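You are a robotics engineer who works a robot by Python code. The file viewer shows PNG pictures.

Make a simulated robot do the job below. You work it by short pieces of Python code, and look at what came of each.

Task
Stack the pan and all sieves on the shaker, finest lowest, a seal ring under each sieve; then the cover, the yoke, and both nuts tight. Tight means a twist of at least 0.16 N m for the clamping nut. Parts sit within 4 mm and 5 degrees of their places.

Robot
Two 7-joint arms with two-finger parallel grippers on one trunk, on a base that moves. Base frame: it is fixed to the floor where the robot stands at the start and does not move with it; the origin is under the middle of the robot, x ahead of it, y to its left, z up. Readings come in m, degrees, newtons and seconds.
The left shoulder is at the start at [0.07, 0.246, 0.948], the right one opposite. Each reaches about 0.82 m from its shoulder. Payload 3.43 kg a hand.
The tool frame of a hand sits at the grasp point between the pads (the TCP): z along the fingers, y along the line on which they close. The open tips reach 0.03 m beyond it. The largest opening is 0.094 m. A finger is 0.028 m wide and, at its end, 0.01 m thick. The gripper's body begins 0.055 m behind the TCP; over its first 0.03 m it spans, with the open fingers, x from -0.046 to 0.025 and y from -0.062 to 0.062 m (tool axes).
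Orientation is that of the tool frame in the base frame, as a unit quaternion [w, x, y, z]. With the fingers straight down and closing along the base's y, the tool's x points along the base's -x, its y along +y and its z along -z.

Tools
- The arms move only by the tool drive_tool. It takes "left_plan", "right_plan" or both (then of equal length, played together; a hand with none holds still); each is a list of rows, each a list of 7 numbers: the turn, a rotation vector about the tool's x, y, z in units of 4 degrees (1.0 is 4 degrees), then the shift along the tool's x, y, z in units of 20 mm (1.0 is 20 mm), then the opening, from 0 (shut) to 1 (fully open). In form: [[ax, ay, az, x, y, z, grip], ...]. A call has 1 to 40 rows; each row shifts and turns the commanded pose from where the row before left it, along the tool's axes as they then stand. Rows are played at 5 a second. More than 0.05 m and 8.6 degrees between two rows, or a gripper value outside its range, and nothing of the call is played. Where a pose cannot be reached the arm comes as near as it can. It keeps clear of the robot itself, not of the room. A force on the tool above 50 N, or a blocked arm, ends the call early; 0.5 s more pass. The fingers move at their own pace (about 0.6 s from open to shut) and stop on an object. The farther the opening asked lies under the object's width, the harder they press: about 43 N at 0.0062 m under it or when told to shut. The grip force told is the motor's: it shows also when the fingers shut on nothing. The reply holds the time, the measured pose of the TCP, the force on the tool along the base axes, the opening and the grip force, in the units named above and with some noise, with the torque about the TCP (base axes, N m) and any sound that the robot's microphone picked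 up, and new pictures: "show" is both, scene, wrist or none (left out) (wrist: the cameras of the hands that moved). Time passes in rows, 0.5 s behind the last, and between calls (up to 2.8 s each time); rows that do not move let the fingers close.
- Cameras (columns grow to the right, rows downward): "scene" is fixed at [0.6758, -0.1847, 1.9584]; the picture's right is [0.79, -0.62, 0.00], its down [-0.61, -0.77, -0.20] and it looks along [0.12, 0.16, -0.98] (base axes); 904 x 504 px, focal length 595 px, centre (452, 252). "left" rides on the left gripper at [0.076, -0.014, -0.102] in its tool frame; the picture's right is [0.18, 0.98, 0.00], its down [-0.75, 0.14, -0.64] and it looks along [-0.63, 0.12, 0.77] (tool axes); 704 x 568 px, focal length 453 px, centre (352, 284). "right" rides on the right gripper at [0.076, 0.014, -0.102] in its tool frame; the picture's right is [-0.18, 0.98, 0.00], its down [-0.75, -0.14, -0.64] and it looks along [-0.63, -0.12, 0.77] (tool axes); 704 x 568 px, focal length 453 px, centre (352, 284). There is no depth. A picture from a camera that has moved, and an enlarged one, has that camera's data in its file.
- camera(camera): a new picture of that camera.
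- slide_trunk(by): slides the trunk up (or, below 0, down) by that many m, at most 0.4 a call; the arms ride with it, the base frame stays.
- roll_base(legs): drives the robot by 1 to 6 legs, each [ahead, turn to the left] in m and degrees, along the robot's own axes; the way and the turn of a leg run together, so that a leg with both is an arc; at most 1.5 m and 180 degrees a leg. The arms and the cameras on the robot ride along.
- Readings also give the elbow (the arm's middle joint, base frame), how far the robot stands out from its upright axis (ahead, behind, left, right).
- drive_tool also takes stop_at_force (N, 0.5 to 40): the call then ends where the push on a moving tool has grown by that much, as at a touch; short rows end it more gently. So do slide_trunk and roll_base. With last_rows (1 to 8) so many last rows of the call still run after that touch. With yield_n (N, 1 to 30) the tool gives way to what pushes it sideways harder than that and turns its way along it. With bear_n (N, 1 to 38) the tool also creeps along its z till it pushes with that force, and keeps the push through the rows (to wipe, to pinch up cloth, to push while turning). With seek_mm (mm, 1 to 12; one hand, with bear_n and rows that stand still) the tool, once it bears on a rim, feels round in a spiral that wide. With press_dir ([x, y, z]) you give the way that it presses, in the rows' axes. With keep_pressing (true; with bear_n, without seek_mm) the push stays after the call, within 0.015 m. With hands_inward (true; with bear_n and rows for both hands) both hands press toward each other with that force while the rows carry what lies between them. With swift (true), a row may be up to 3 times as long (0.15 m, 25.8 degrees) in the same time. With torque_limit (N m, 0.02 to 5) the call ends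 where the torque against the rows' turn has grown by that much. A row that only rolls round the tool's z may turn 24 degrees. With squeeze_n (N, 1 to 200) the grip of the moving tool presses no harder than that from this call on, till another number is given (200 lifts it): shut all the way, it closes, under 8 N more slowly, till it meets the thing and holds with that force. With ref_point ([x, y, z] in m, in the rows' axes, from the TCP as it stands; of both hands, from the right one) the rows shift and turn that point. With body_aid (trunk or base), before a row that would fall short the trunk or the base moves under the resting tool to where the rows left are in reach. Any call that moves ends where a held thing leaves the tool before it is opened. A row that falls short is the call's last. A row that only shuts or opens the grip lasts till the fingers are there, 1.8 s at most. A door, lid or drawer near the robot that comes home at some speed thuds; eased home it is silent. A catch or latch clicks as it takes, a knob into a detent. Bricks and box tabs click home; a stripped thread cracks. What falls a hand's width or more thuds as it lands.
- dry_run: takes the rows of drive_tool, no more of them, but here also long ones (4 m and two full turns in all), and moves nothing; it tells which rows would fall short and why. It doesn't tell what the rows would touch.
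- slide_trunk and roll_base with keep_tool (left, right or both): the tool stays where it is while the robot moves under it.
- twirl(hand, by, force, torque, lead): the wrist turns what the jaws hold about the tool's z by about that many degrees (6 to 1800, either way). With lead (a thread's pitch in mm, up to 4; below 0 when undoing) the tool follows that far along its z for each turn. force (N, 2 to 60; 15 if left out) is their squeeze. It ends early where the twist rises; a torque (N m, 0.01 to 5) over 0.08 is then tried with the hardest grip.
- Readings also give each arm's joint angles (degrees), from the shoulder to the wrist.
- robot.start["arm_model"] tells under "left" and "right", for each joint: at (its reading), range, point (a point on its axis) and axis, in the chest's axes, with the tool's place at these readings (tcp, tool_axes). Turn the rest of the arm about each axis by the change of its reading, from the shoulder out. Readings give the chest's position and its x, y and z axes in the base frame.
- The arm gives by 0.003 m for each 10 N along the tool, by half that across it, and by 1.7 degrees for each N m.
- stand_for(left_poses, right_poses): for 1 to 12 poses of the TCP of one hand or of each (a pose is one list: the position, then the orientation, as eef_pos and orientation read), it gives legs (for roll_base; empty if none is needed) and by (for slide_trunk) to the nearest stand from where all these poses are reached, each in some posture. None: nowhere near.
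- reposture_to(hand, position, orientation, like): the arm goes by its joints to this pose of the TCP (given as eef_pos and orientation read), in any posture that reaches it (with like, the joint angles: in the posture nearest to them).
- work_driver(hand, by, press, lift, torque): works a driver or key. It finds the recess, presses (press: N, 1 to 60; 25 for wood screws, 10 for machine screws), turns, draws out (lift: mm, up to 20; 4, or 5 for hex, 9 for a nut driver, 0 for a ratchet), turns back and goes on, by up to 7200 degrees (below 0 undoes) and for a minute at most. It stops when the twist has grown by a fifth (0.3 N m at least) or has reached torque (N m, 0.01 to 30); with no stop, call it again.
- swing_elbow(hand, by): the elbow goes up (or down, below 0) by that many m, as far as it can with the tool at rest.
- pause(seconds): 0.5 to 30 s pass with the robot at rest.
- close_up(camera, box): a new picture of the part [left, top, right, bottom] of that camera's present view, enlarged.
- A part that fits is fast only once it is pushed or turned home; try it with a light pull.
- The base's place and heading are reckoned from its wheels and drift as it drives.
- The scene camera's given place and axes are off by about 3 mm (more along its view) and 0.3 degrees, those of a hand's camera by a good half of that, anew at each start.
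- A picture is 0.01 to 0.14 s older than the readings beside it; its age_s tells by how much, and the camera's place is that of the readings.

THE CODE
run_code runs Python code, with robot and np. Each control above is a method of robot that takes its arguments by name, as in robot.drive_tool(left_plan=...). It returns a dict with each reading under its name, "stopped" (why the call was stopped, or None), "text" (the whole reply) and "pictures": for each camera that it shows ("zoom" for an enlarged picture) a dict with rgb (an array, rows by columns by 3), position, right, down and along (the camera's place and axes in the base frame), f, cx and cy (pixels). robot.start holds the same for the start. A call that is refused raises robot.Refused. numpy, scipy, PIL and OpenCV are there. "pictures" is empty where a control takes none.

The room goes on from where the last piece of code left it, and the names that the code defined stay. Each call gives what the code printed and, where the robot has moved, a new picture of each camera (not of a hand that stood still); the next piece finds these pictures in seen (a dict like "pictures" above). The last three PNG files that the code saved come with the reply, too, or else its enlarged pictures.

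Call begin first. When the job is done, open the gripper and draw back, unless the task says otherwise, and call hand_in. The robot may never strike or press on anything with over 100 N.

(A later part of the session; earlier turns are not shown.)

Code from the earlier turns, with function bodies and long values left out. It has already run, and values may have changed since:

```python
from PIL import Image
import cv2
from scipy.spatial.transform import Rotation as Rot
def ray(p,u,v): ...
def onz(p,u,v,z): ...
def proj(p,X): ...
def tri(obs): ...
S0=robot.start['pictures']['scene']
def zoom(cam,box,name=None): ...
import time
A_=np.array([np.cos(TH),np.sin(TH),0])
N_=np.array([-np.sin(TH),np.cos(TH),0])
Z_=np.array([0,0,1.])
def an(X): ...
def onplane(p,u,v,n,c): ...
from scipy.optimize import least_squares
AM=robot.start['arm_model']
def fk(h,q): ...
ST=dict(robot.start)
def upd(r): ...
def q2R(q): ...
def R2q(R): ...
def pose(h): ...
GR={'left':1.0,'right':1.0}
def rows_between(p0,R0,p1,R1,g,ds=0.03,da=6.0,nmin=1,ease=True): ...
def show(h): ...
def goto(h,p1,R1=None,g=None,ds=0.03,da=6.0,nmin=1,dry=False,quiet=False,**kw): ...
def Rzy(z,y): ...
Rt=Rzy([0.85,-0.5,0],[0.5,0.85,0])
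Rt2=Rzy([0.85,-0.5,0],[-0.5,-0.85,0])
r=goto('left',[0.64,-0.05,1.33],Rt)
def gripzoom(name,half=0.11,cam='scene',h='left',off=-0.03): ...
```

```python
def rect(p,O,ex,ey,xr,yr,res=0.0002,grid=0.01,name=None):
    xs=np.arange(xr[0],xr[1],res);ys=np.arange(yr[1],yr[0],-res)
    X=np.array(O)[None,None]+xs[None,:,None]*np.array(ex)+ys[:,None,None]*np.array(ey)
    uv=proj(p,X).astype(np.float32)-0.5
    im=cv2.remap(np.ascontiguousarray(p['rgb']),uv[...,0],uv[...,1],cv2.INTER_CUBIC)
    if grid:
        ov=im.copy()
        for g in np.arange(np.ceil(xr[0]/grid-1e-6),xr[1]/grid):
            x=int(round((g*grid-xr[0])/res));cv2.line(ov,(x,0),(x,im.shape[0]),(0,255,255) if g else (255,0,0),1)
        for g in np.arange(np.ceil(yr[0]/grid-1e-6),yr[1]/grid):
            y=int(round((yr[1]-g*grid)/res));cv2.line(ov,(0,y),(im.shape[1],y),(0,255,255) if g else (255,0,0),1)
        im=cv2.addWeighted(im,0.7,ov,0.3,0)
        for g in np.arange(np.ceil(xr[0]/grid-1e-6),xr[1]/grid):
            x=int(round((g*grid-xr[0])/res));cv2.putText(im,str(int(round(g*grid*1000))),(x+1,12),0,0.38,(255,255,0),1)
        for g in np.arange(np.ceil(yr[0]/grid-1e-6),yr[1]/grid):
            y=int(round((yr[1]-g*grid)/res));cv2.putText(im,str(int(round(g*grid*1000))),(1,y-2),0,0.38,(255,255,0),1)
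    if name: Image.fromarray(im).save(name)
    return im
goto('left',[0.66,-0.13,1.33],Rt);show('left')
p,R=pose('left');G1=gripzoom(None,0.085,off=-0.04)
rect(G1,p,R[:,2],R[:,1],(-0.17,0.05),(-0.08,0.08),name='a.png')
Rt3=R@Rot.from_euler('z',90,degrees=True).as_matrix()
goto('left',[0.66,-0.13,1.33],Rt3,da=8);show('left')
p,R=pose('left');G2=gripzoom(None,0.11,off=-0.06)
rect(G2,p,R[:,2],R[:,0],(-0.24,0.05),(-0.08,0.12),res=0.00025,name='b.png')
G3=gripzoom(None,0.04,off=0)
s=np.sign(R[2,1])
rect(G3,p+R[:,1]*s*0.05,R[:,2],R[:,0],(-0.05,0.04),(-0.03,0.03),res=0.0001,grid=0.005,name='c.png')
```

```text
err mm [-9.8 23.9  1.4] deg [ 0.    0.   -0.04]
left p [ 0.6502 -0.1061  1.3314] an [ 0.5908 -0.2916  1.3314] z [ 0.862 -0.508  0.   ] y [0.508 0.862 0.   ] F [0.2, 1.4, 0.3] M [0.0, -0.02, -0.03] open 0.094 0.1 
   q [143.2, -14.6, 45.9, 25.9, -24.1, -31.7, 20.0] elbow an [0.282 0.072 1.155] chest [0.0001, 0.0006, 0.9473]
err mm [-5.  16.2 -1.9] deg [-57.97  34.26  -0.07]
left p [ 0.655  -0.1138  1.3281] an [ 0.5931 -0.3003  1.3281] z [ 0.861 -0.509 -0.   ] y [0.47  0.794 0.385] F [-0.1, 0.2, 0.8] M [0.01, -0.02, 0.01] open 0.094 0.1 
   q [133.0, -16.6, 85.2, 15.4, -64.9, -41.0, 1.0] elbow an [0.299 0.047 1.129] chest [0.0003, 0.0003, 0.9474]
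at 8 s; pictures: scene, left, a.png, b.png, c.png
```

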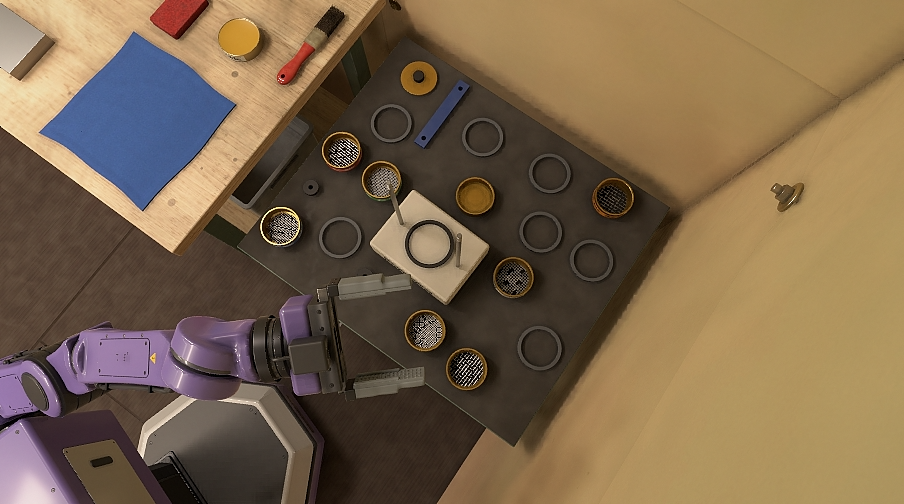

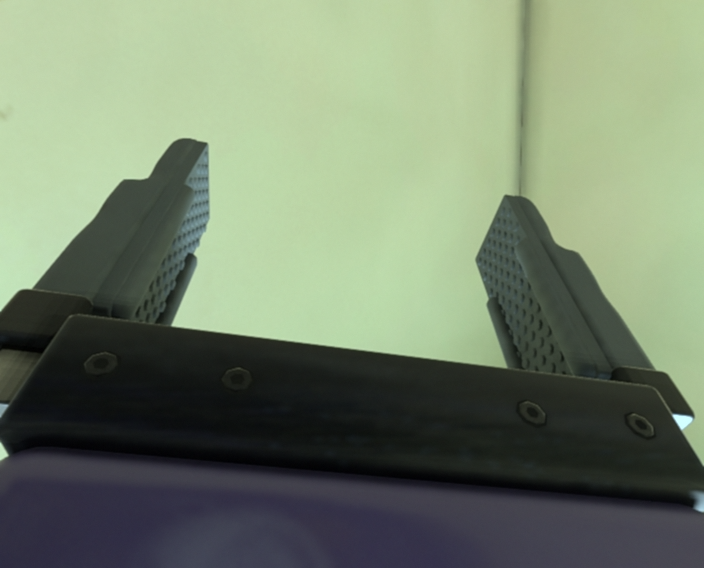

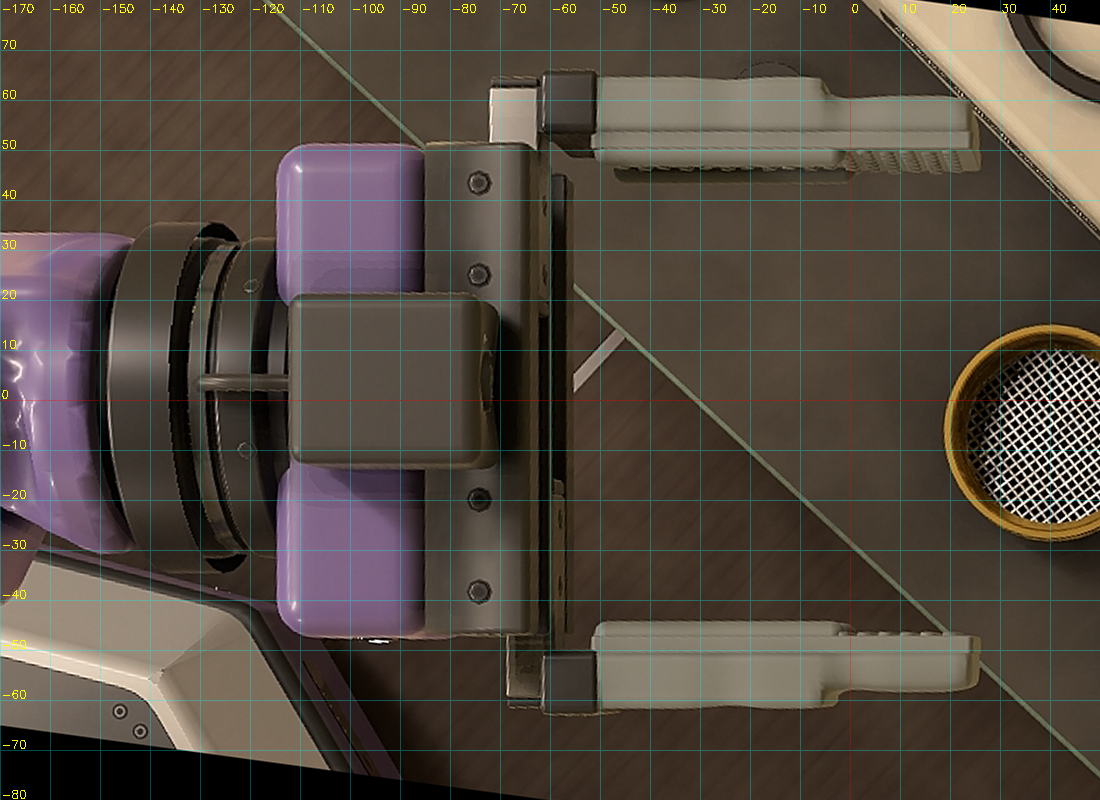

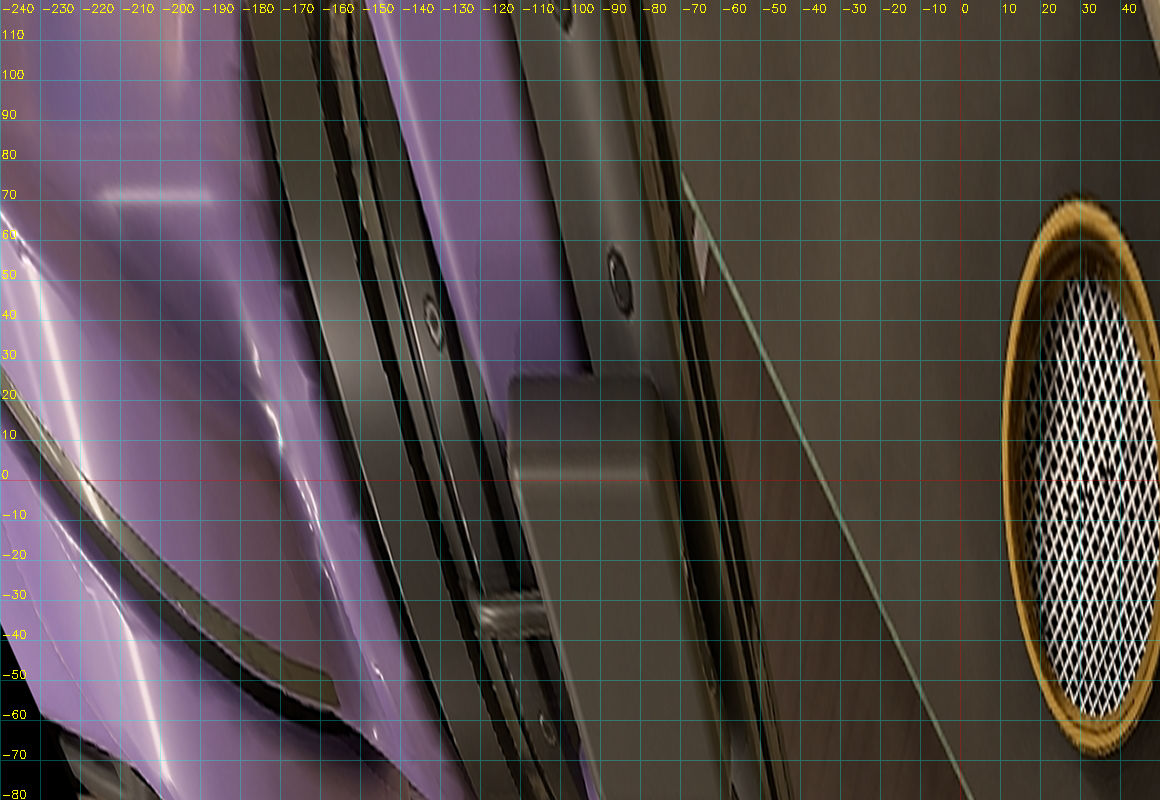

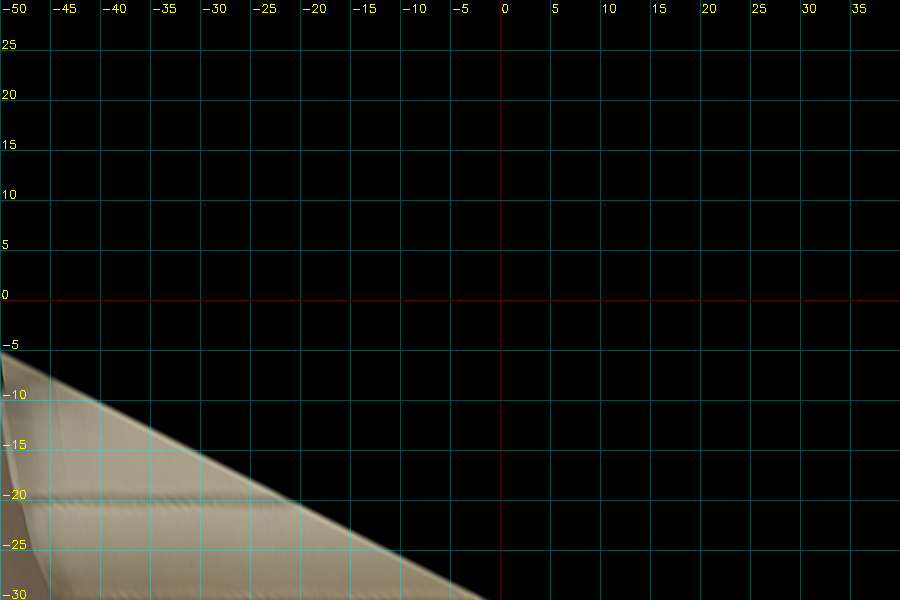

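```python
r=goto('left',[0.62,-0.04,1.30],pose('left')[1]);show('left')
Rt3=Rt@Rot.from_euler('z',90,degrees=True).as_matrix()
goto('left',[0.62,-0.04,1.30],Rt3,da=8,dry=True)
r=goto('left',[0.62,-0.04,1.30],Rt3,da=8);show('left')
p,R=pose('left');G2=gripzoom(None,0.13,off=-0.08)
rect(G2,p,R[:,2],R[:,0],(-0.24,0.05),(-0.08,0.12),res=0.00025,name='b.png')
G3=gripzoom(None,0.06,off=0)
s=np.sign(R[2,1])
rect(G3,p+R[:,1]*s*0.05,R[:,2],R[:,0],(-0.05,0.04),(-0.03,0.03),res=0.0001,grid=0.005,name='c.png')
r=upd(robot.swing_elbow(hand='right',by=0.1));print(r['text'])
```

```text
err mm [-0.5  0.7  1.5] deg [-0.08  0.01  0.07]
left p [ 0.6195 -0.0393  1.3015] an [ 0.5809 -0.2187  1.3015] z [ 0.861 -0.508  0.   ] y [0.469 0.795 0.384] F [0.3, 0.9, -0.5] M [-0.01, 0.01, 0.03] open 0.094 0.0 
   q [144.7, 13.5, 70.0, 65.8, -82.0, -31.1, 32.2] elbow an [0.316 0.201 1.176] chest [0.0004, 0.0003, 0.9469]
every row is in reach
err mm [1.9 0.4 0.4] deg [ 0.01 -0.18  0.02]
left p [ 0.6219 -0.0396  1.3004] an [ 0.5831 -0.2197  1.3004] z [ 0.862 -0.507  0.003] y [-0.003 -0.     1.   ] F [1.0, -0.1, -0.4] M [-0.01, 0.02, -0.01] open 0.094 0.1 
   q [142.3, 14.0, 73.6, 65.5, -84.9, -33.1, -34.7] elbow an [0.327 0.201 1.168] chest [0.0003, 0.0003, 0.9477]
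time_s: 13.0
left_eef_pos: [0.6219, -0.0393, 1.2993]
left_orientation: [0.615, 0.613, 0.351, 0.351]
left_contact_force: [0.2, 1.2, -0.6]
left_moment: [-0.01, -0.02, 0.01]
left_opening: 0.094
left_gripper_force: 0.2
left_joint angles: [142.4, 14.1, 73.4, 65.7, -85.1, -33.0, -34.4]
left_elbow: [0.2488, 0.289, 1.1716]
right_eef_pos: [0.3016, -0.1935, 1.0757]
right_orientation: [-0.001, -0.001, 1.0, 0.001]
right_contact_force: [0.6, -0.8, 0.8]
right_moment: [-0.02, -0.03, -0.01]
right_opening: 0.0941
right_gripper_force: 0.2
right_joint angles: [168.3, 50.5, 62.2, 112.7, 95.4, 135.9, -172.4]
right_elbow: [0.1229, -0.452, 1.1438]
right hand out of reach, approached as far as the arm can: row 1
trunk travel left (down, up): [-0.528, 0.312]
robot x, y, heading: [-0.0005, 0.0022, 0.0]
stands out: [0.655, 0.272, 0.365, 0.529]
chest position: [0.0004, 0.0003, 0.9476]
chest axes: [[1.0, 0.0, -0.0003], [0.0, 1.0, 0.0002], [0.0003, -0.0002, 1.0]]
at 13 s; pictures: scene, left, b.png, c.png
```

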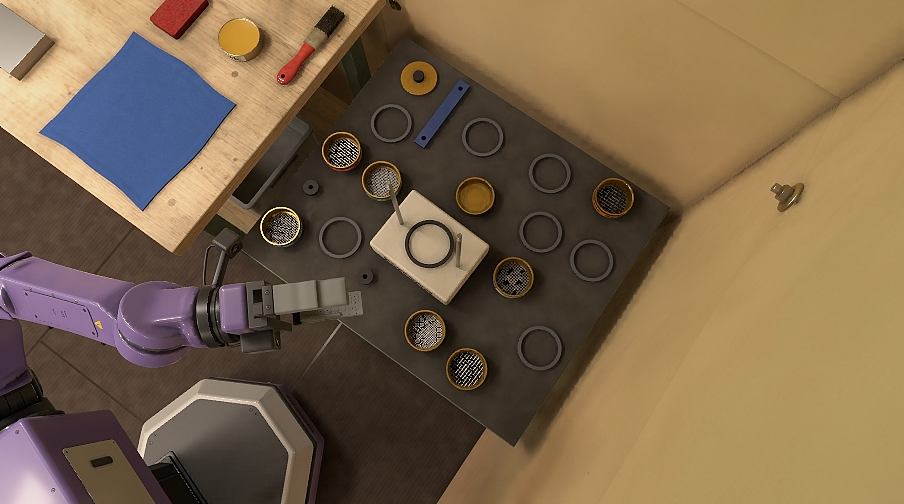

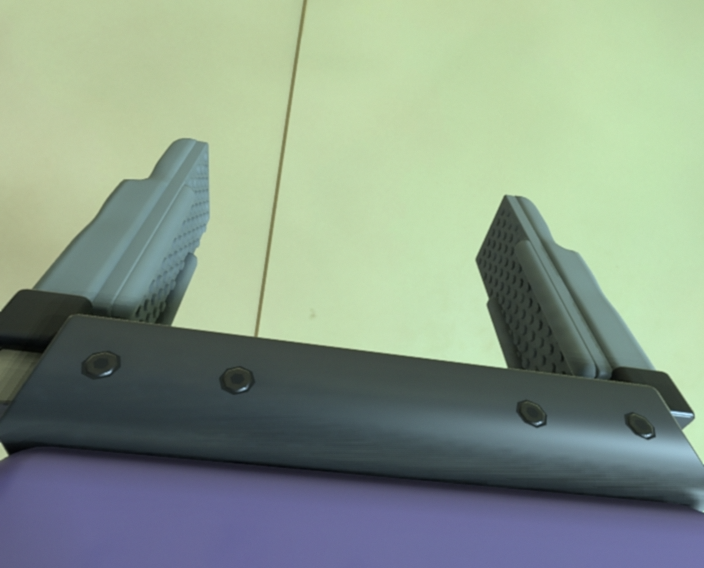

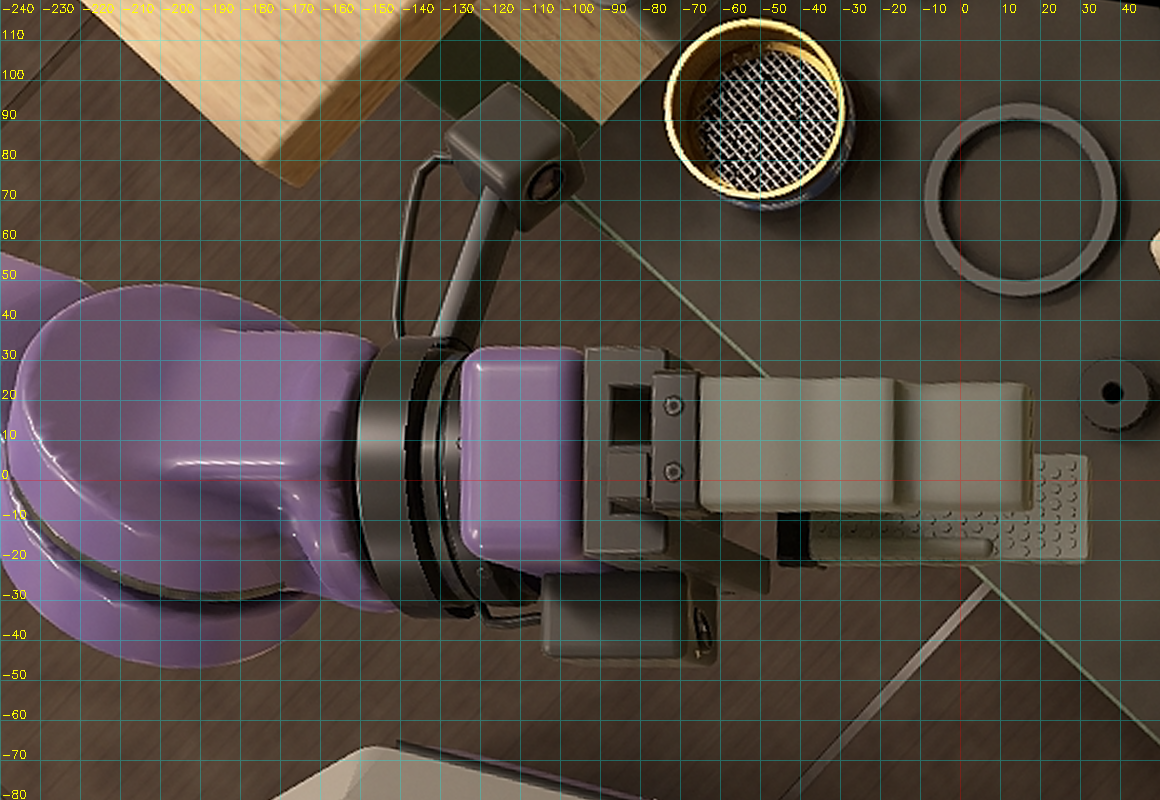

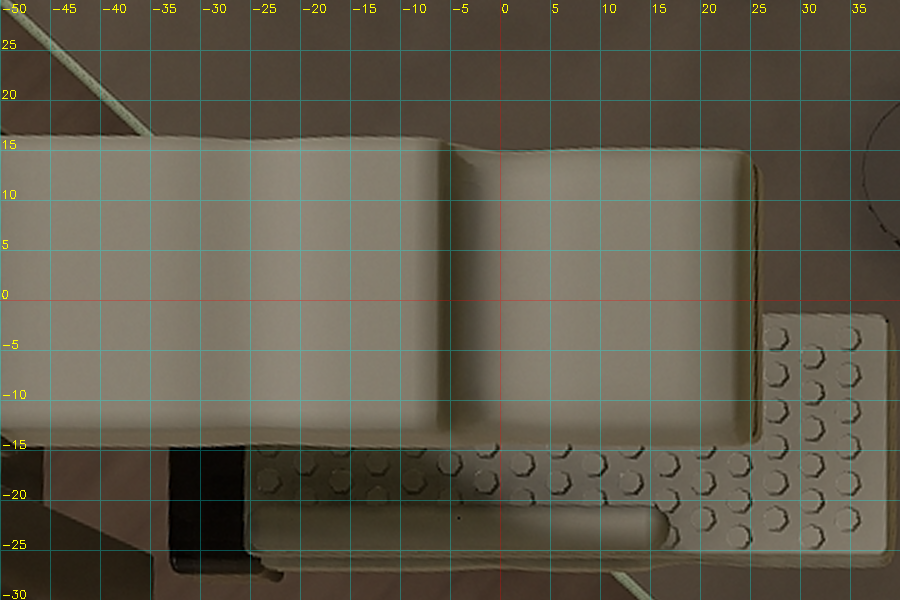

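```python
def fromAN(a,n,z): return a*A_+n*N_+z*Z_
LIM={h:np.array(AM[h]['range']) for h in AM}
# fast fk
_P={h:np.array(AM[h]['point']) for h in AM};_A={h:np.array(AM[h]['axis'])/np.linalg.norm(AM[h]['axis'],axis=1)[:,None] for h in AM}
def _K(a): return np.array([[0,-a[2],a[1]],[a[2],0,-a[0]],[-a[1],a[0],0]])
_KK={h:[(_K(a),_K(a)@_K(a)) for a in _A[h]] for h in AM}
_T={h:Rot.from_matrix(np.array(AM[h]['tool_axes']).T).as_matrix() for h in AM}
I3=np.eye(3)
def fk(h,q):
    m=AM[h];R=I3;t=np.zeros(3);pts=np.zeros((7,3));axs=np.zeros((7,3));d=np.radians(np.array(q)-m['at'])
    for i in range(7):
        p=_P[h][i];pts[i]=R@p+t;axs[i]=R@_A[h][i];K,K2=_KK[h][i]
        Ri=I3+np.sin(d[i])*K+(1-np.cos(d[i]))*K2
        t=t+R@(p-Ri@p);R=R@Ri
    return R@np.array(m['tcp'])+t,R@_T[h],pts,axs
def logR(E):
    v=np.array([E[2,1]-E[1,2],E[0,2]-E[2,0],E[1,0]-E[0,1]])/2;s=np.linalg.norm(v);c=(np.trace(E)-1)/2
    if s<1e-9: return v if c>0 else np.array([np.pi,0,0])
    return v/s*np.arctan2(s,c)
def ik(h,p,R,q0,it=60,marg=2):
    q=np.array(q0,float);lo=LIM[h][:,0]+marg;hi=LIM[h][:,1]-marg
    for k in range(it):
        pp,RR,pts,axs=fk(h,q);e=np.concatenate([p-pp,0.25*logR(R@RR.T)])
        if np.linalg.norm(e)<2e-4: return q,True
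        J=np.vstack([np.cross(axs,pp-pts).T,0.25*axs.T]);w=np.ones(7)
        for _ in range(2):
            Jw=J*w;dq=w*(Jw.T@np.linalg.solve(Jw@Jw.T+2e-4*np.eye(6),e))
            bad=((q<=lo+1e-6)&(dq<0))|((q>=hi-1e-6)&(dq>0))
            if not bad.any():break
            w[bad]=0
        dq=np.degrees(dq);m=np.abs(dq).max()
        if m>20:dq*=20/m
        q=np.clip(q+dq,lo,hi)
    return q,False
def Rz(d): return Rot.from_euler('z',d,degrees=True).as_matrix()
SH=np.array([0.770,-0.199]);POSTS=[np.array([0.770,-0.1305]),np.array([0.770,-0.2675])];PTOP=1.10
def spheres(h,q,C,RC):
    p,R,pts,axs=fk(h,q);p=C+RC@p;R=RC@R;pts=C+pts@RC.T
    S=[]
    for a,b,r,nm in [(pts[1],pts[3],0.06,'upper'),(pts[3],pts[4],0.055,'fore'),(pts[4],pts[5],0.048,'fore')]:
        for s in np.linspace(0,1,7):S.append((*(a+(b-a)*s),r))
    S.append((*pts[5],0.055))
    for x,y,z,r in [(0,0,-.14,.037),(0,.025,-.1,.028),(0,-.025,-.1,.028),(0,.04,-.068,.024),(0,-.04,-.068,.024),(-.03,0,-.09,.024),(.082,-.014 if h=='left' else .014,-.112,.022),(.05,0,-.125,.015)]:
        S.append((*(p+R@[x,y,z]),r))
    return np.array(S)
BENCHZ=0.93
def clear(S,detail=False):
    a=S[:,:3]@A_;n=S[:,:3]@N_;z=S[:,2];r=S[:,3];d={}
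    for i,P in enumerate(POSTS):
        d['post%d'%i]=(np.sqrt((a-P[0])**2+(n-P[1])**2+np.maximum(z-PTOP,0)**2)-r-0.005).min()
    d['wallR']=(n+0.563-r).min();d['wallB']=(1.14-a-r).min()
    def box(a0,a1,n0,n1,z1): return (np.sqrt(np.maximum(np.maximum(a0-a,a-a1),0)**2+np.maximum(np.maximum(n0-n,n-n1),0)**2+np.maximum(z-z1,0)**2)-r).min()
    d['frame']=box(0.08,0.18,-0.7,-0.51,3);d['bench']=box(0.47,2,0.14,2,BENCHZ);d['table']=box(0.55,1.2,-0.56,0.13,0.81)
    return d if detail else min(d.values())
def Rdown(yaw,tilt=0):
    # yaw: table-frame heading of the camera side (tool +x); tilt>0 points the fingers toward that side
    f=np.cos(np.radians(yaw))*A_+np.sin(np.radians(yaw))*N_;t=np.radians(tilt)
    z=-Z_*np.cos(t)+f*np.sin(t);x=f*np.cos(t)+Z_*np.sin(t)
    return np.array([x,np.cross(z,x),z]).T
rng=np.random.default_rng(0)
def best_ik(h,p,R,C,RC,n=12,seeds=()):
    out=[]
    for k in range(n+len(seeds)):
        q0=seeds[k] if k<len(seeds) else [rng.uniform(60,165),rng.uniform(-10,100),rng.uniform(-60,90),rng.uniform(30,120),rng.uniform(-120,120),rng.uniform(-140,140),rng.uniform(-150,150)]
        q,ok=ik(h,RC.T@(p-C),RC.T@R,q0,marg=5)
        if ok: out.append((clear(spheres(h,q,C,RC)),q))
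    out.sort(key=lambda x:-x[0]);return out
OBJ={'blue':(0.634,0.072),'red':(0.832,0.068),'green':(0.826,-0.037),'yel':(0.631,-0.284),'pur':(0.616,-0.392),'white':(0.813,-0.365),'org':(1.063,-0.441),'pan':(0.909,-0.211),'cover':(1.063,0.038),'yoke':(1.023,-0.049),'r1':(0.685,-0.034),'r2':(0.945,0.028),'r3':(1.028,-0.148),'r4':(1.043,-0.306),'r5':(0.926,-0.359),'r6':(0.936,-0.475),'r7':(0.731,-0.487),'n1':(0.734,0.075),'n2':(0.650,-0.126)}
t0=time.time()
for a0,n0,th,zc in [(0.235,-0.1,-45,1.15),(0.235,-0.15,-70,1.12)]:
    C=fromAN(a0,n0,zc);RC=Rz(17+th);print('stand',a0,n0,th,zc,'shoulder',an(C+RC@[.07,.246,0]))
    for k,(a,n) in list(OBJ.items())+[('shaker',SH)]:
        res=[]
        for yaw,tilt in [(135,0),(-135,0),(-20,25)]:
            o=best_ik('left',fromAN(a,n,0.81 if k!='shaker' else 0.875),Rdown(yaw,tilt),C,RC,n=6)
            res.append('%.3f %s'%(o[0][0],o[0][1].round(0).astype(int)) if o else '-')
        print(k,' | '.join(res))
print(time.time()-t0)
```

```text
stand 0.235 -0.1 -45 1.15 shoulder [0.4584 0.0245 1.15  ]
blue - | - | -
red 0.002 [ 131   26  -41  111 -143   27   87] | 0.020 [165  56 -41 111 -52 -34  93] | 0.001 [-18 130 129 124 -21  17 151]
green 0.042 [147 108  17 112  41  96 167] | -0.000 [130  17 -28 112  39 -23  33] | 0.038 [ 151   50  -27  126 -149  -27  -49]
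yel 0.044 [133 -18   8 116  28 -18   0] | 0.044 [120  20  29 116  93  42 -28] | 0.038 [ 114   20   35  125 -104  -66  -23]
pur 0.044 [124 -18  15  94   2 -33  37] | 0.044 [111   8  38  94 103  51 -39] | 0.038 [  45   24  108  104 -113 -122  -45]
white 0.011 [ 109  -18  -20   69 -159   54  150] | -0.004 [111  -9  -7  69  28 -50  98] | 0.017 [118 -16  -5  89 153  11  59]
org - | - | -
pan 0.034 [ 98  52  51  76 -56 -71  37] | 0.038 [ 80  57  80  76  65  84 -95] | -0.003 [96 63 54 97 46 58 58]
cover 0.022 [ 88  47   5  24  17 -77 -24] | 0.022 [ 88  48   9  24  13 -77  67] | 0.025 [92 81 56 66 89 42 -1]
yoke 0.044 [106  43   3  51  -1 -61 -14] | 0.044 [100  56  33  51 -31 -69  90] | 0.038 [122  42 -13  79   0 -12 167]
r1 0.044 [105 110  43 139 -93 -88  61] | 0.044 [ 141   23  -23  139 -146   -5 -154] | -
r2 0.042 [119  29 -33  82  39 -44 -52] | 0.044 [117  26 -36  83  46 -45  35] | 0.038 [ 93 101  60 101  55  49  23]
r3 0.044 [ 58  40 141  34  21 103 133] | 0.044 [ 86  43  55  35 -36 -79  98] | 0.038 [ 112   46   14   72  -58  -26 -136]
r4 - | - | -0.012 [  82   -2  -62   33 -121   50  -19]
r5 -0.019 [ 80  17  71  23 -49 -86  30] | -0.010 [ 88  10  22  24  -2 -78 111] | -0.012 [ 102   23   31   66  -70  -42 -100]
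r6 - | - | -
r7 0.021 [100 -18   0  45  21 -64  33] | -0.014 [100 -18   0  45  21 -64 123] | 0.024 [100   2  42  69 -74 -58 -68]
n1 -0.005 [152  38 -46 131 148   5 153] | 0.013 [141  28 -44 130  73 -12 -27] | -
n2 0.044 [ 68  83  80 137 -92 -84  84] | 0.044 [134  -5  -7 137 -79  11 162] | -
shaker 0.008 [138  -4 -12 114  33 -32 -20] | 0.008 [138  -6 -14 114  37 -33  67] | -0.004 [ 106   74   53  129 -103  -82  -67]
stand 0.235 -0.15 -70 1.12 shoulder [ 0.4901 -0.1316  1.12  ]
blue - | - | -0.003 [ 26 142  30 139 108 -47  12]
red 0.002 [ 44 142  68 109 -46 -41 -23] | 0.020 [ 43 142  68 109 -45 -40  65] | 0.001 [ 165   53 -104  118  -94   51 -153]
green 0.022 [164  42 -80 119  34 -22 -79] | -0.000 [  46  139   78  119   93   46 -107] | 0.038 [ 21 139  76 130 143 -15  -8]
yel - | - | -
pur 0.044 [141  23   1 131 -62 -23  83] | 0.044 [138 -18 -11 131  77 -25  55] | -
white 0.022 [136  22 -26 108  16 -28  -9] | 0.042 [127   7 -34 108  57 -37  55] | 0.017 [125  -7 -33 123 138 -23  95]
org - | - | -0.011 [ 107   54   18   52  -45  -41 -132]
pan 0.044 [150  43 -47 101   4 -33 -22] | 0.025 [ 72 111  82 101  70  77 -97] | -0.008 [164  46 -54 118  15  11 142]
cover 0.022 [164  81 -72  38 157  72 100] | 0.022 [162  80 -71  38  18 -72  49] | 0.025 [ 151   67  -80   68 -128   44  -94]
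yoke 0.044 [157  64 -64  68  14 -54 -39] | 0.044 [ 165   66  -66   68  156   54 -153] | 0.038 [164  57 -76  88  63 -23 102]
r1 - | - | -
r2 0.042 [165  57 -84  86  28 -43 -64] | 0.044 [  96  136   71   86   60   89 -139] | 0.038 [ 165   54  -91  101 -105   36 -125]
r3 0.044 [126  50 -49  68  40 -56 -41] | 0.044 [ 98 104  63  68 -60 -86 104] | 0.038 [ 130  131   57   91 -101  -77 -139]
r4 0.008 [116  61   1  49 132  68 145] | -0.021 [  94   30  -57   50 -139   79 -161] | 0.038 [ 134   49  -29   80  -12  -15 -167]
r5 0.028 [132  40 -21  83  -1 -45   2] | 0.030 [128  32 -28  84  20 -44  79] | 0.015 [126  17 -35 103 100 -13 109]
r6 0.033 [  65    2 -108   58  -95  112  113] | -0.002 [111  25 -20  58  29 -61  93] | 0.036 [125  32  -9  84 117  22  62]
r7 0.021 [ 124   -9  -23  101 -146   41  149] | -0.014 [127  46  18 101 100  54 -51] | 0.024 [ 128  -15  -15  114   43   -2 -167]
n1 -0.005 [ 17 142  64 125   2 -16 -80] | 0.013 [ 164   47 -103  125 -120   32  121] | -0.006 [ 23 142  48 130 102 -33  25]
n2 - | - | -
shaker 0.008 [154  12 -54 136  45 -27 -57] | 0.008 [158  15 -54 136  33 -25  42] | -
7.292689085006714
at 13 s; pictures: none, as the robot has not moved
```

```python
def chest(): return np.array(ST['chest position'],float),np.array(ST['chest axes'],float).T
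def qq(h): return np.array(ST[h+'_joint angles'],float)
C,RC=chest();print(RC)
def Rcamback(head,tilt):
    f=np.array([np.cos(np.radians(head)),np.sin(np.radians(head)),0]);t=np.radians(tilt)
    z=-Z_*np.cos(t)+f*np.sin(t);x=-(f*np.cos(t)+Z_*np.sin(t));return np.array([x,np.cross(z,x),z]).T
Rr=Rcamback(60,35);W=np.array([0.23,-0.17,0.03]);pr=W+Rr[:,2]*0.19
sols=[]
for k in range(150):
    q0=[rng.uniform(120,168),rng.uniform(-10,60),rng.uniform(0,70),rng.uniform(100,140),rng.uniform(-160,160),rng.uniform(-160,160),rng.uniform(-170,170)]
    q,ok=ik('right',pr,Rr,q0,marg=4)
    if ok: sols.append((fk('right',q)[2][3][1],q))
sols.sort(key=lambda s:-s[0])
for s in sols[:12]: print(round(s[0],3),s[1].round(0),fk('right',s[1])[2][3])
print(qq('right'),clear(spheres('right',qq('right'),C,RC),True))
```

```text
[[ 1.      0.      0.0003]
 [ 0.      1.     -0.0002]
 [-0.0003  0.0002  1.    ]]
[ 168.3   50.5   62.2  112.7   95.4  135.9 -172.4] {'post0': np.float64(0.5059986311501268), 'post1': np.float64(0.48411117810177007), 'wallR': np.float64(0.033450185462794046), 'wallB': np.float64(0.8522979127149135), 'frame': np.float64(0.02840274896781802), 'bench': np.float64(0.4634193210370935), 'table': np.float64(0.4283024410905865)}
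at 13 s; pictures: none, as the robot has not moved
```

```python
for q in [[165,0,30,138],[165,10,45,138],[150,0,30,138],[140,0,20,138],[130,0,20,138],[120,0,20,138],[140,10,40,138]]:
    p,R,pts,axs=fk('right',q+[0,0,0]);print(q,'elbow',pts[3],'wrist',pts[5])
for qa in [[165,5,35,136],[155,5,30,136]]:
    W=fk('right',qa+[0,0,0])[2][5];pr=W+Rr[:,2]*0.19
    got=set()
    for k in range(60):
        f=lambda x:logR(fk('right',qa+list(x))[1]@Rr.T)
        s=least_squares(f,rng.uniform(-150,150,3),bounds=(LIM['right'][4:,0],LIM['right'][4:,1]))
        if s.cost<1e-8: got.add(tuple(s.x.round(0)))
    print(qa,pr,got)
```

```text
[165, 0, 30, 138] elbow [ 0.1696 -0.2313  0.2732] wrist [ 0.3161 -0.1084 -0.0029]
[165, 10, 45, 138] elbow [ 0.1648 -0.2758  0.2737] wrist [ 0.2823 -0.0649  0.0402]
[150, 0, 30, 138] elbow [ 0.2368 -0.2314  0.2381] wrist [ 0.307  -0.1084 -0.0665]
[140, 0, 20, 138] elbow [ 0.2773 -0.236   0.2041] wrist [ 0.3074 -0.152  -0.1197]
[130, 0, 20, 138] elbow [ 0.3096 -0.236   0.1649] wrist [ 0.2829 -0.152  -0.1592]
[120, 0, 20, 138] elbow [ 0.3346 -0.236   0.1208] wrist [ 0.252  -0.152  -0.1937]
[140, 10, 40, 138] elbow [ 0.2727 -0.2777  0.2065] wrist [ 0.2899 -0.0824 -0.0661]
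[165, 5, 35, 136] [ 0.3702  0.004  -0.135 ] {(np.float64(-131.0), np.float64(6.0), np.float64(99.0)), (np.float64(53.0), np.float64(-6.0), np.float64(-78.0))}
[155, 5, 30, 136] [ 0.3813 -0.0167 -0.1853] {(np.float64(-48.0), np.float64(7.0), np.float64(7.0)), (np.float64(136.0), np.float64(-7.0), np.float64(-169.0))}
at 13 s; pictures: none, as the robot has not moved
```

```python
def pathclear(h,q0,q1,C=None,RC=None,n=15):
    if C is None:C,RC=chest()
    D={}
    for s in np.linspace(0,1,n):
        d=clear(spheres(h,q0+(np.array(q1)-q0)*s,C,RC),True)
        for k in d:D[k]=min(D.get(k,9),round(float(d[k]),3))
    return D
def repost(h,q,need=0.02):
    C,RC=chest();D=pathclear(h,qq(h),q)
    if min(D.values())<need: print('NOT CLEAR',D);return None
    p,R,_,_=fk(h,q)
    r=upd(robot.reposture_to(hand=h,position=[float(x) for x in C+RC@p],orientation=R2q(RC@R),like=[float(x) for x in q]))
    print('q',ST[h+'_joint angles'],'stopped',r['stopped'],'minclear',min(D,key=D.get),min(D.values()))
    return r
qA=[160,15,30,125,70,70,-110]
print(pathclear('right',qq('right'),qA),fk('right',qA)[:2])
r=repost('right',qA);print(r['text'])
```

```text
{'post0': 0.36, 'post1': 0.334, 'wallR': 0.033, 'wallB': 0.709, 'frame': 0.028, 'bench': 0.346, 'table': 0.148} (array([ 0.5007, -0.2075, -0.0702]), array([[-0.7606,  0.2295,  0.6073],
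       [-0.0861,  0.8915, -0.4448],
       [-0.6435, -0.3906, -0.6583]]))
q [159.4, 15.8, 30.6, 124.9, 69.1, 71.1, -110.5] stopped None minclear frame 0.028
time_s: 14.9
left_eef_pos: [0.6217, -0.0393, 1.2994]
left_orientation: [0.615, 0.613, 0.351, 0.351]
left_contact_force: [0.3, -0.5, 0.0]
left_moment: [-0.01, 0.04, 0.01]
left_opening: 0.094
left_gripper_force: 0.0
left_joint angles: [142.4, 14.1, 73.4, 65.7, -85.1, -33.0, -34.4]
left_elbow: [0.2488, 0.289, 1.1716]
right_eef_pos: [0.5011, -0.2079, 0.8772]
right_orientation: [0.342, 0.039, 0.91, -0.23]
right_contact_force: [0.1, -0.7, 0.2]
right_moment: [0.01, -0.02, -0.03]
right_opening: 0.0941
right_gripper_force: 0.0
right_joint angles: [159.4, 15.8, 30.6, 124.9, 69.1, 71.1, -110.5]
right_elbow: [0.1931, -0.3117, 1.2028]
trunk travel left (down, up): [-0.528, 0.312]
robot x, y, heading: [-0.0005, 0.0022, 0.0]
stands out: [0.655, 0.272, 0.365, 0.38]
chest position: [0.0003, 0.0004, 0.9476]
chest axes: [[1.0, -0.0001, -0.0001], [0.0001, 1.0, 0.0001], [0.0001, -0.0001, 1.0]]
at 15 s; pictures: scene, right
```

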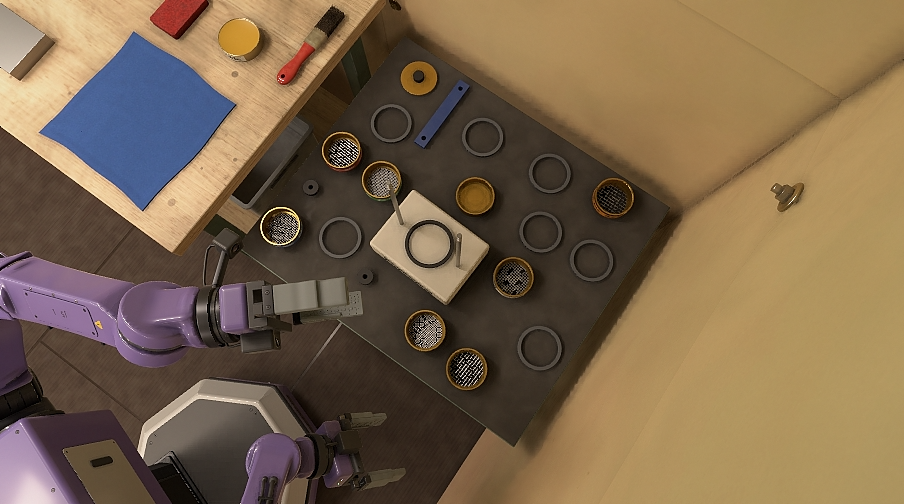

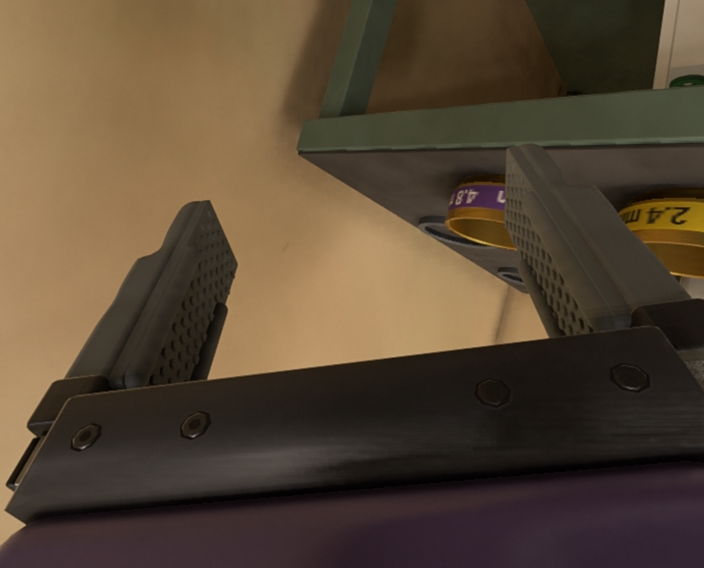

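```python
def look_R(h,campos,target,up=-Z_):
    # tool pose that puts the camera at campos with target at the picture's upper middle; 'up' = picture's up in world
    pass
def zoomat(cam,X,half,name=None,flip=False):
    S=robot.camera(camera=cam)['pictures'][cam];c=proj(S,X);d=(np.array(X)-S['position'])@S['along'];w=half*S['f']/d
    H,W=S['rgb'].shape[:2];wy=w*H/W
    p=zoom(cam,[max(0,c[0]-w),max(0,c[1]-wy),min(W,c[0]+w),min(H,c[1]+wy)])
    if name: Image.fromarray(p['rgb'][::-1,::-1] if flip else p['rgb']).save(name)
    return p
Rr=Rcamback(22,50)
goto('right',[0.47,-0.12,0.89],Rr,dry=True)
r=goto('right',[0.47,-0.12,0.89],Rr);show('right')
Ry1=zoomat('right',[0.687,-0.087,0.80],0.06,'a.png',True)
Rs1=zoomat('right',[0.795,0.035,0.84],0.12,'b.png',True)
```

```text
every row is in reach
err mm [-1.9  0.6  0.9] deg [ 0.16 -0.12  0.07]
right p [ 0.4681 -0.1194  0.8909] an [ 0.4127 -0.251   0.8909] z [ 0.711  0.29  -0.64 ] y [-0.376  0.927  0.002] F [-0.6, 0.3, 1.2] M [-0.03, 0.0, -0.01] open 0.0941 0.1 
   q [152.0, 50.7, 42.7, 138.2, 54.0, 50.0, -117.5] elbow an [ 0.042 -0.492  1.113] chest [0.0003, 0.0005, 0.9469]
at 17 s; pictures: scene, right, a.png, b.png
```

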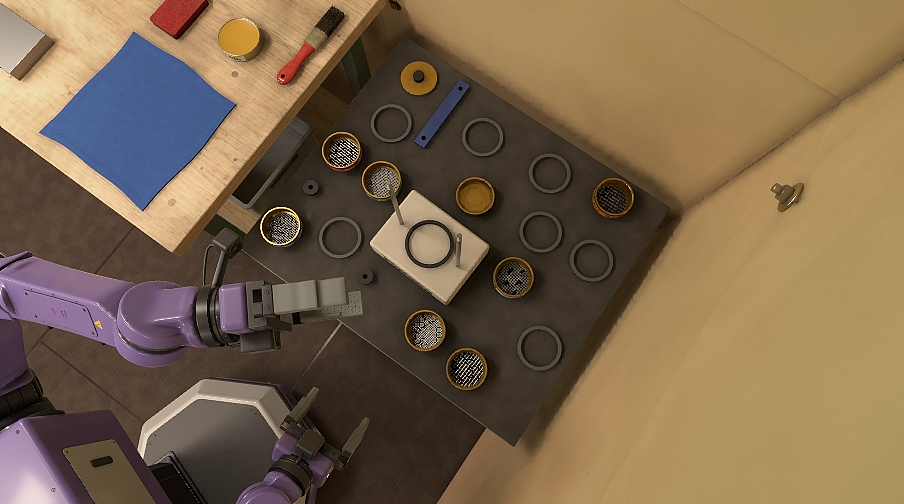

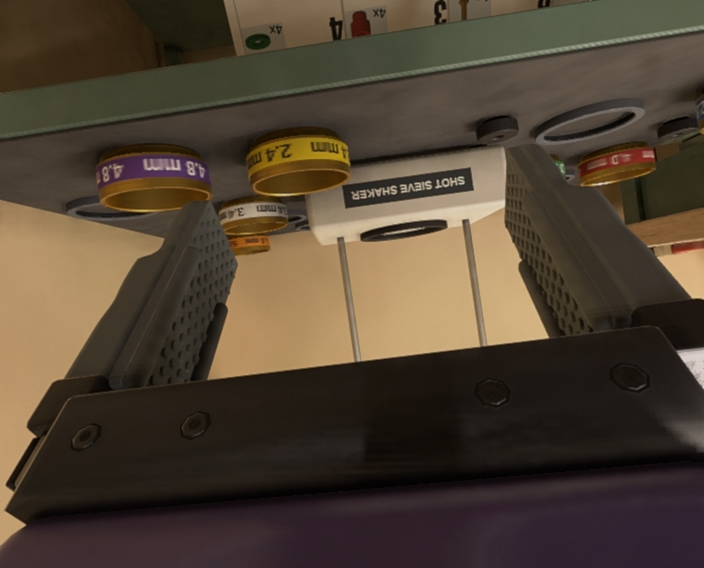

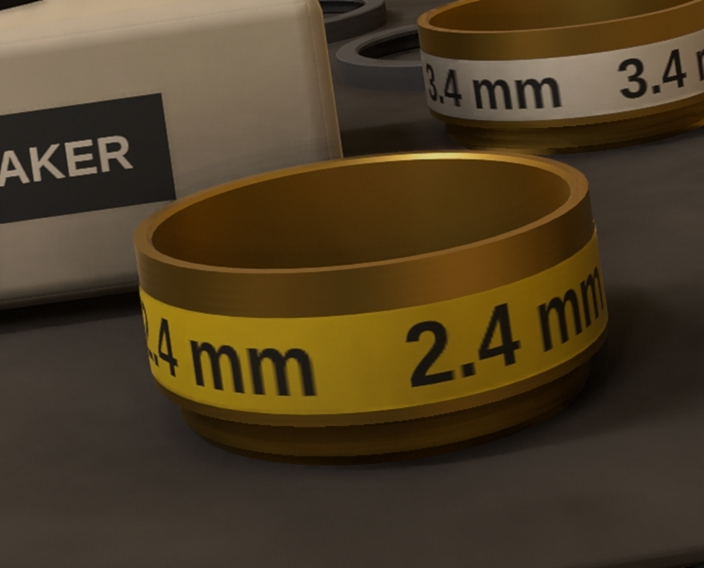

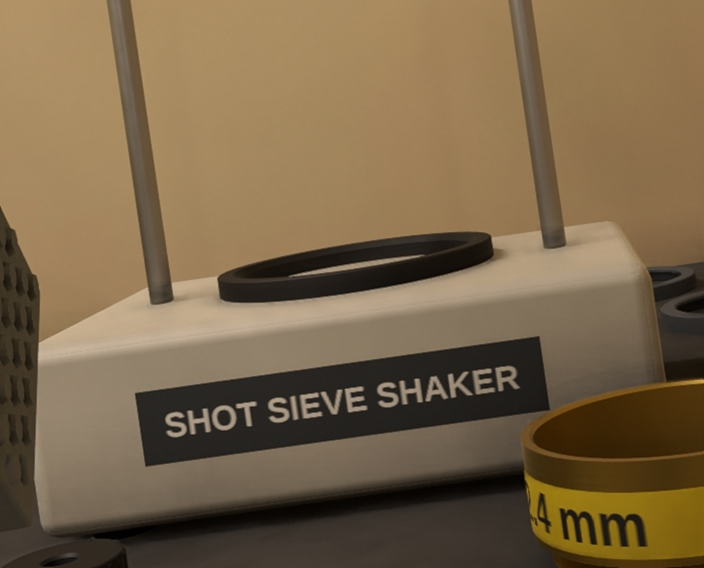

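```python
Rr1=zoomat('right',[0.665,0.168,0.785],0.06,'a.png',True)
Rn1=zoomat('right',[0.659,0.07,0.79],0.035,'b.png',True)
Rfull1=robot.camera(camera='right')['pictures']['right']
qB=[150,10,20,130,54,40,-100]
r=repost('right',qB,need=0.01)
r=upd(robot.slide_trunk(by=0.22));print(r['stopped'],ST['chest position'])
for q in [[110,3,5,133,30,25,-60],[65,0,0,133,0,20,-30],[15,0,0,130,0,20,0]]:
    print(q,fk('right',q)[0],fk('right',q)[2][[3,5]].tolist())
```

```text
NOT CLEAR {'post0': 0.378, 'post1': 0.35, 'wallR': 0.013, 'wallB': 0.725, 'frame': -0.019, 'bench': 0.347, 'table': 0.137}
None [0.0001, -0.0009, 1.1667]
[110, 3, 5, 133, 30, 25, -60] [ 0.2322 -0.2475 -0.4346] [[0.3518349376127794, -0.258736473350712, 0.07135891087919943], [0.24953203331839116, -0.22493529836009846, -0.24677061409206272]]
[65, 0, 0, 133, 0, 20, -30] [-0.1263 -0.2513 -0.4222] [[0.31982566214408825, -0.24617966529018287, -0.14908630588665384], [0.020765883174809777, -0.24622517055598292, -0.30198700988827687]]
[15, 0, 0, 130, 0, 20, 0] [-0.3877 -0.2513 -0.1471] [[0.11626047945663087, -0.24619348133979718, -0.28724680202946296], [-0.19952229794669513, -0.24621251575094527, -0.17280635513585982]]
at 21 s; pictures: scene, right, left, a.png, b.png
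```

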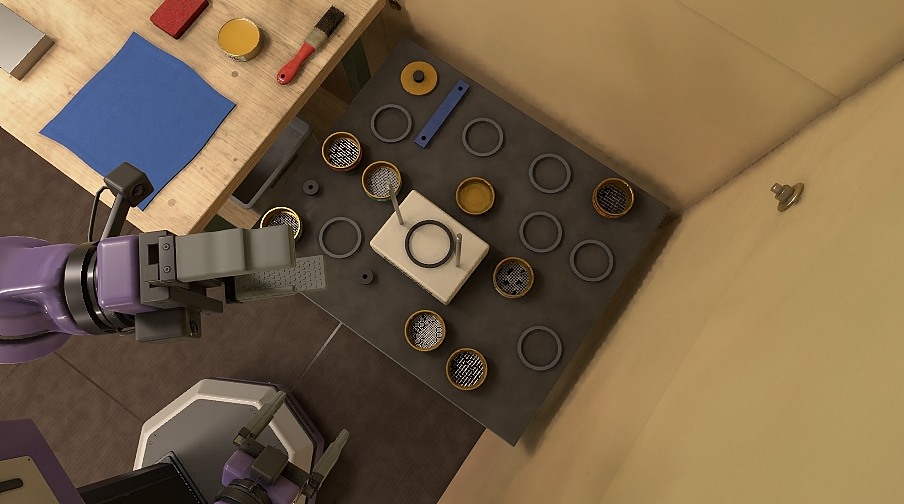

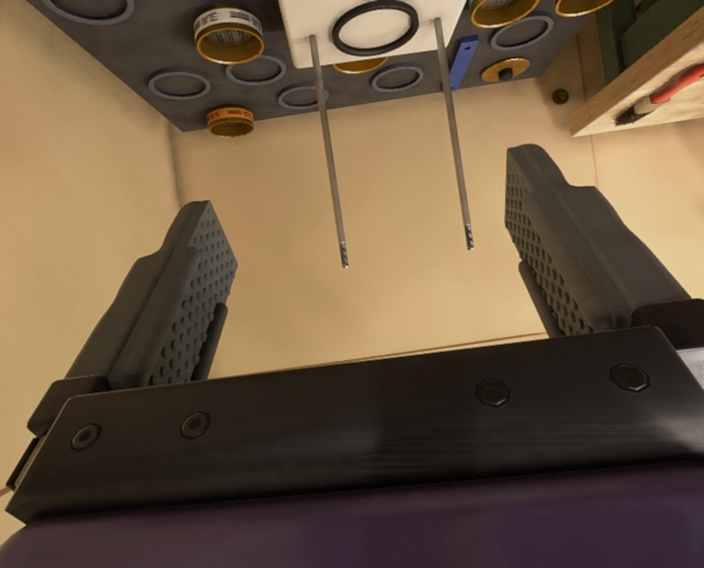

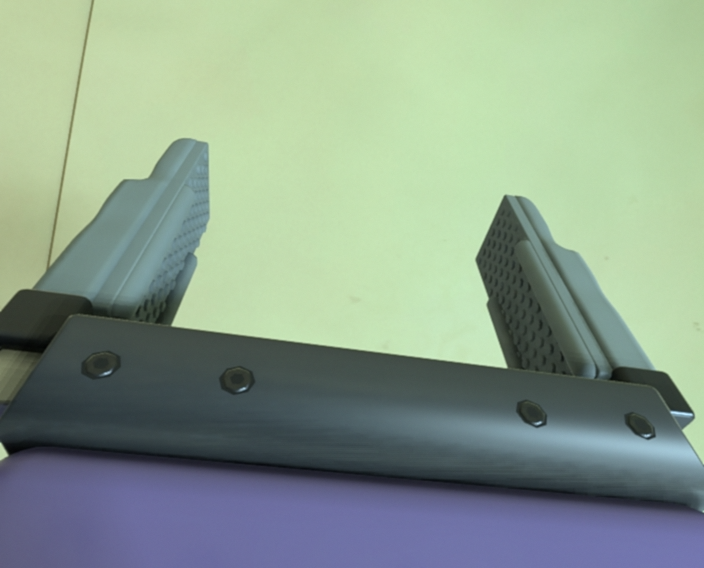

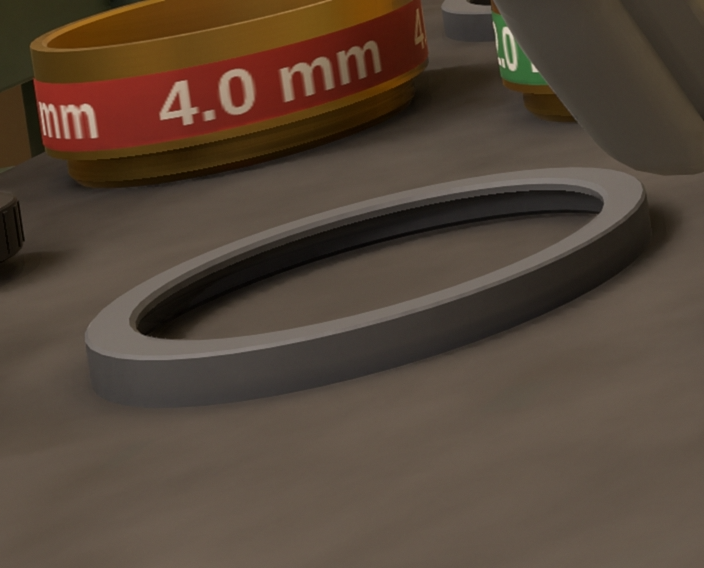

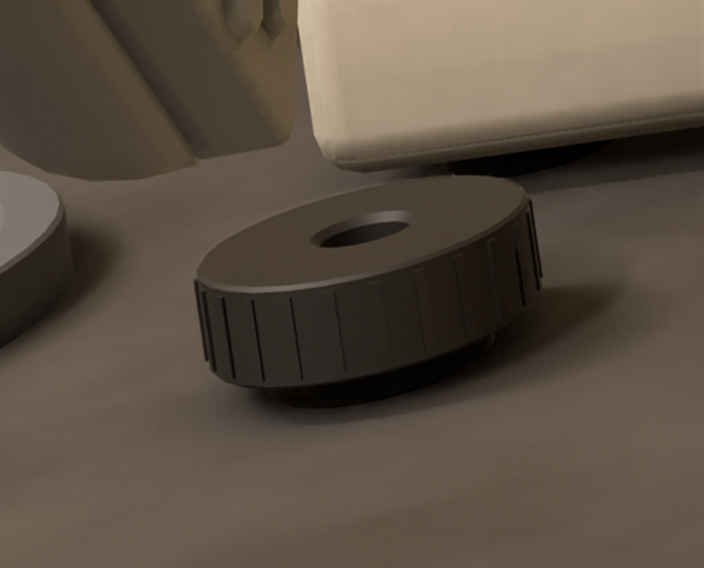

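```python
show('right');print(ST['stands out'],ST['robot x, y, heading'])
Rfull2=seen['right']
Rp2=zoomat('right',[0.79,0.035,1.08],0.1,'a.png',False)
print('bench corner',tri([(Rfull2,572,136),(S0,388,-3)]))
qB=[160,12,25,130,54,40,-100]
print([ {k:round(float(v),3) for k,v in clear(spheres('right',qq('right')+(np.array(qB)-qq('right'))*s,*chest()),True).items() if k in('wallR','frame')} for s in np.linspace(0,1,6)])
r=repost('right',qB,need=-0.025);print(r['stopped'],ST['stands out'])
```

```text
right p [ 0.4696 -0.121   1.1103] an [ 0.4137 -0.253   1.1103] z [ 0.71   0.29  -0.642] y [-0.376  0.927  0.002] F [0.7, -0.1, 0.2] M [0.0, 0.01, -0.02] open 0.0941 0.2 
   q [151.2, 51.2, 43.4, 138.3, 53.6, 50.7, -118.0] elbow an [ 0.043 -0.49   1.33 ] chest [0.0001, -0.0009, 1.1667]
[0.655, 0.272, 0.365, 0.535] [-0.0005, 0.0022, 0.0]
bench corner (array([1.0292, 0.4773, 0.9001]), [array([-3.1, -0. ]), array([-2.5, -0.9])])
[{'wallR': 0.009, 'frame': -0.019}, {'wallR': 0.034, 'frame': -0.013}, {'wallR': 0.062, 'frame': 0.009}, {'wallR': 0.094, 'frame': 0.041}, {'wallR': 0.128, 'frame': 0.075}, {'wallR': 0.164, 'frame': 0.111}]
q [160.5, 11.2, 24.3, 130.1, 53.8, 38.9, -98.7] stopped None minclear frame -0.019
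None [0.655, 0.272, 0.365, 0.356]
at 23 s; pictures: scene, right, a.png
```

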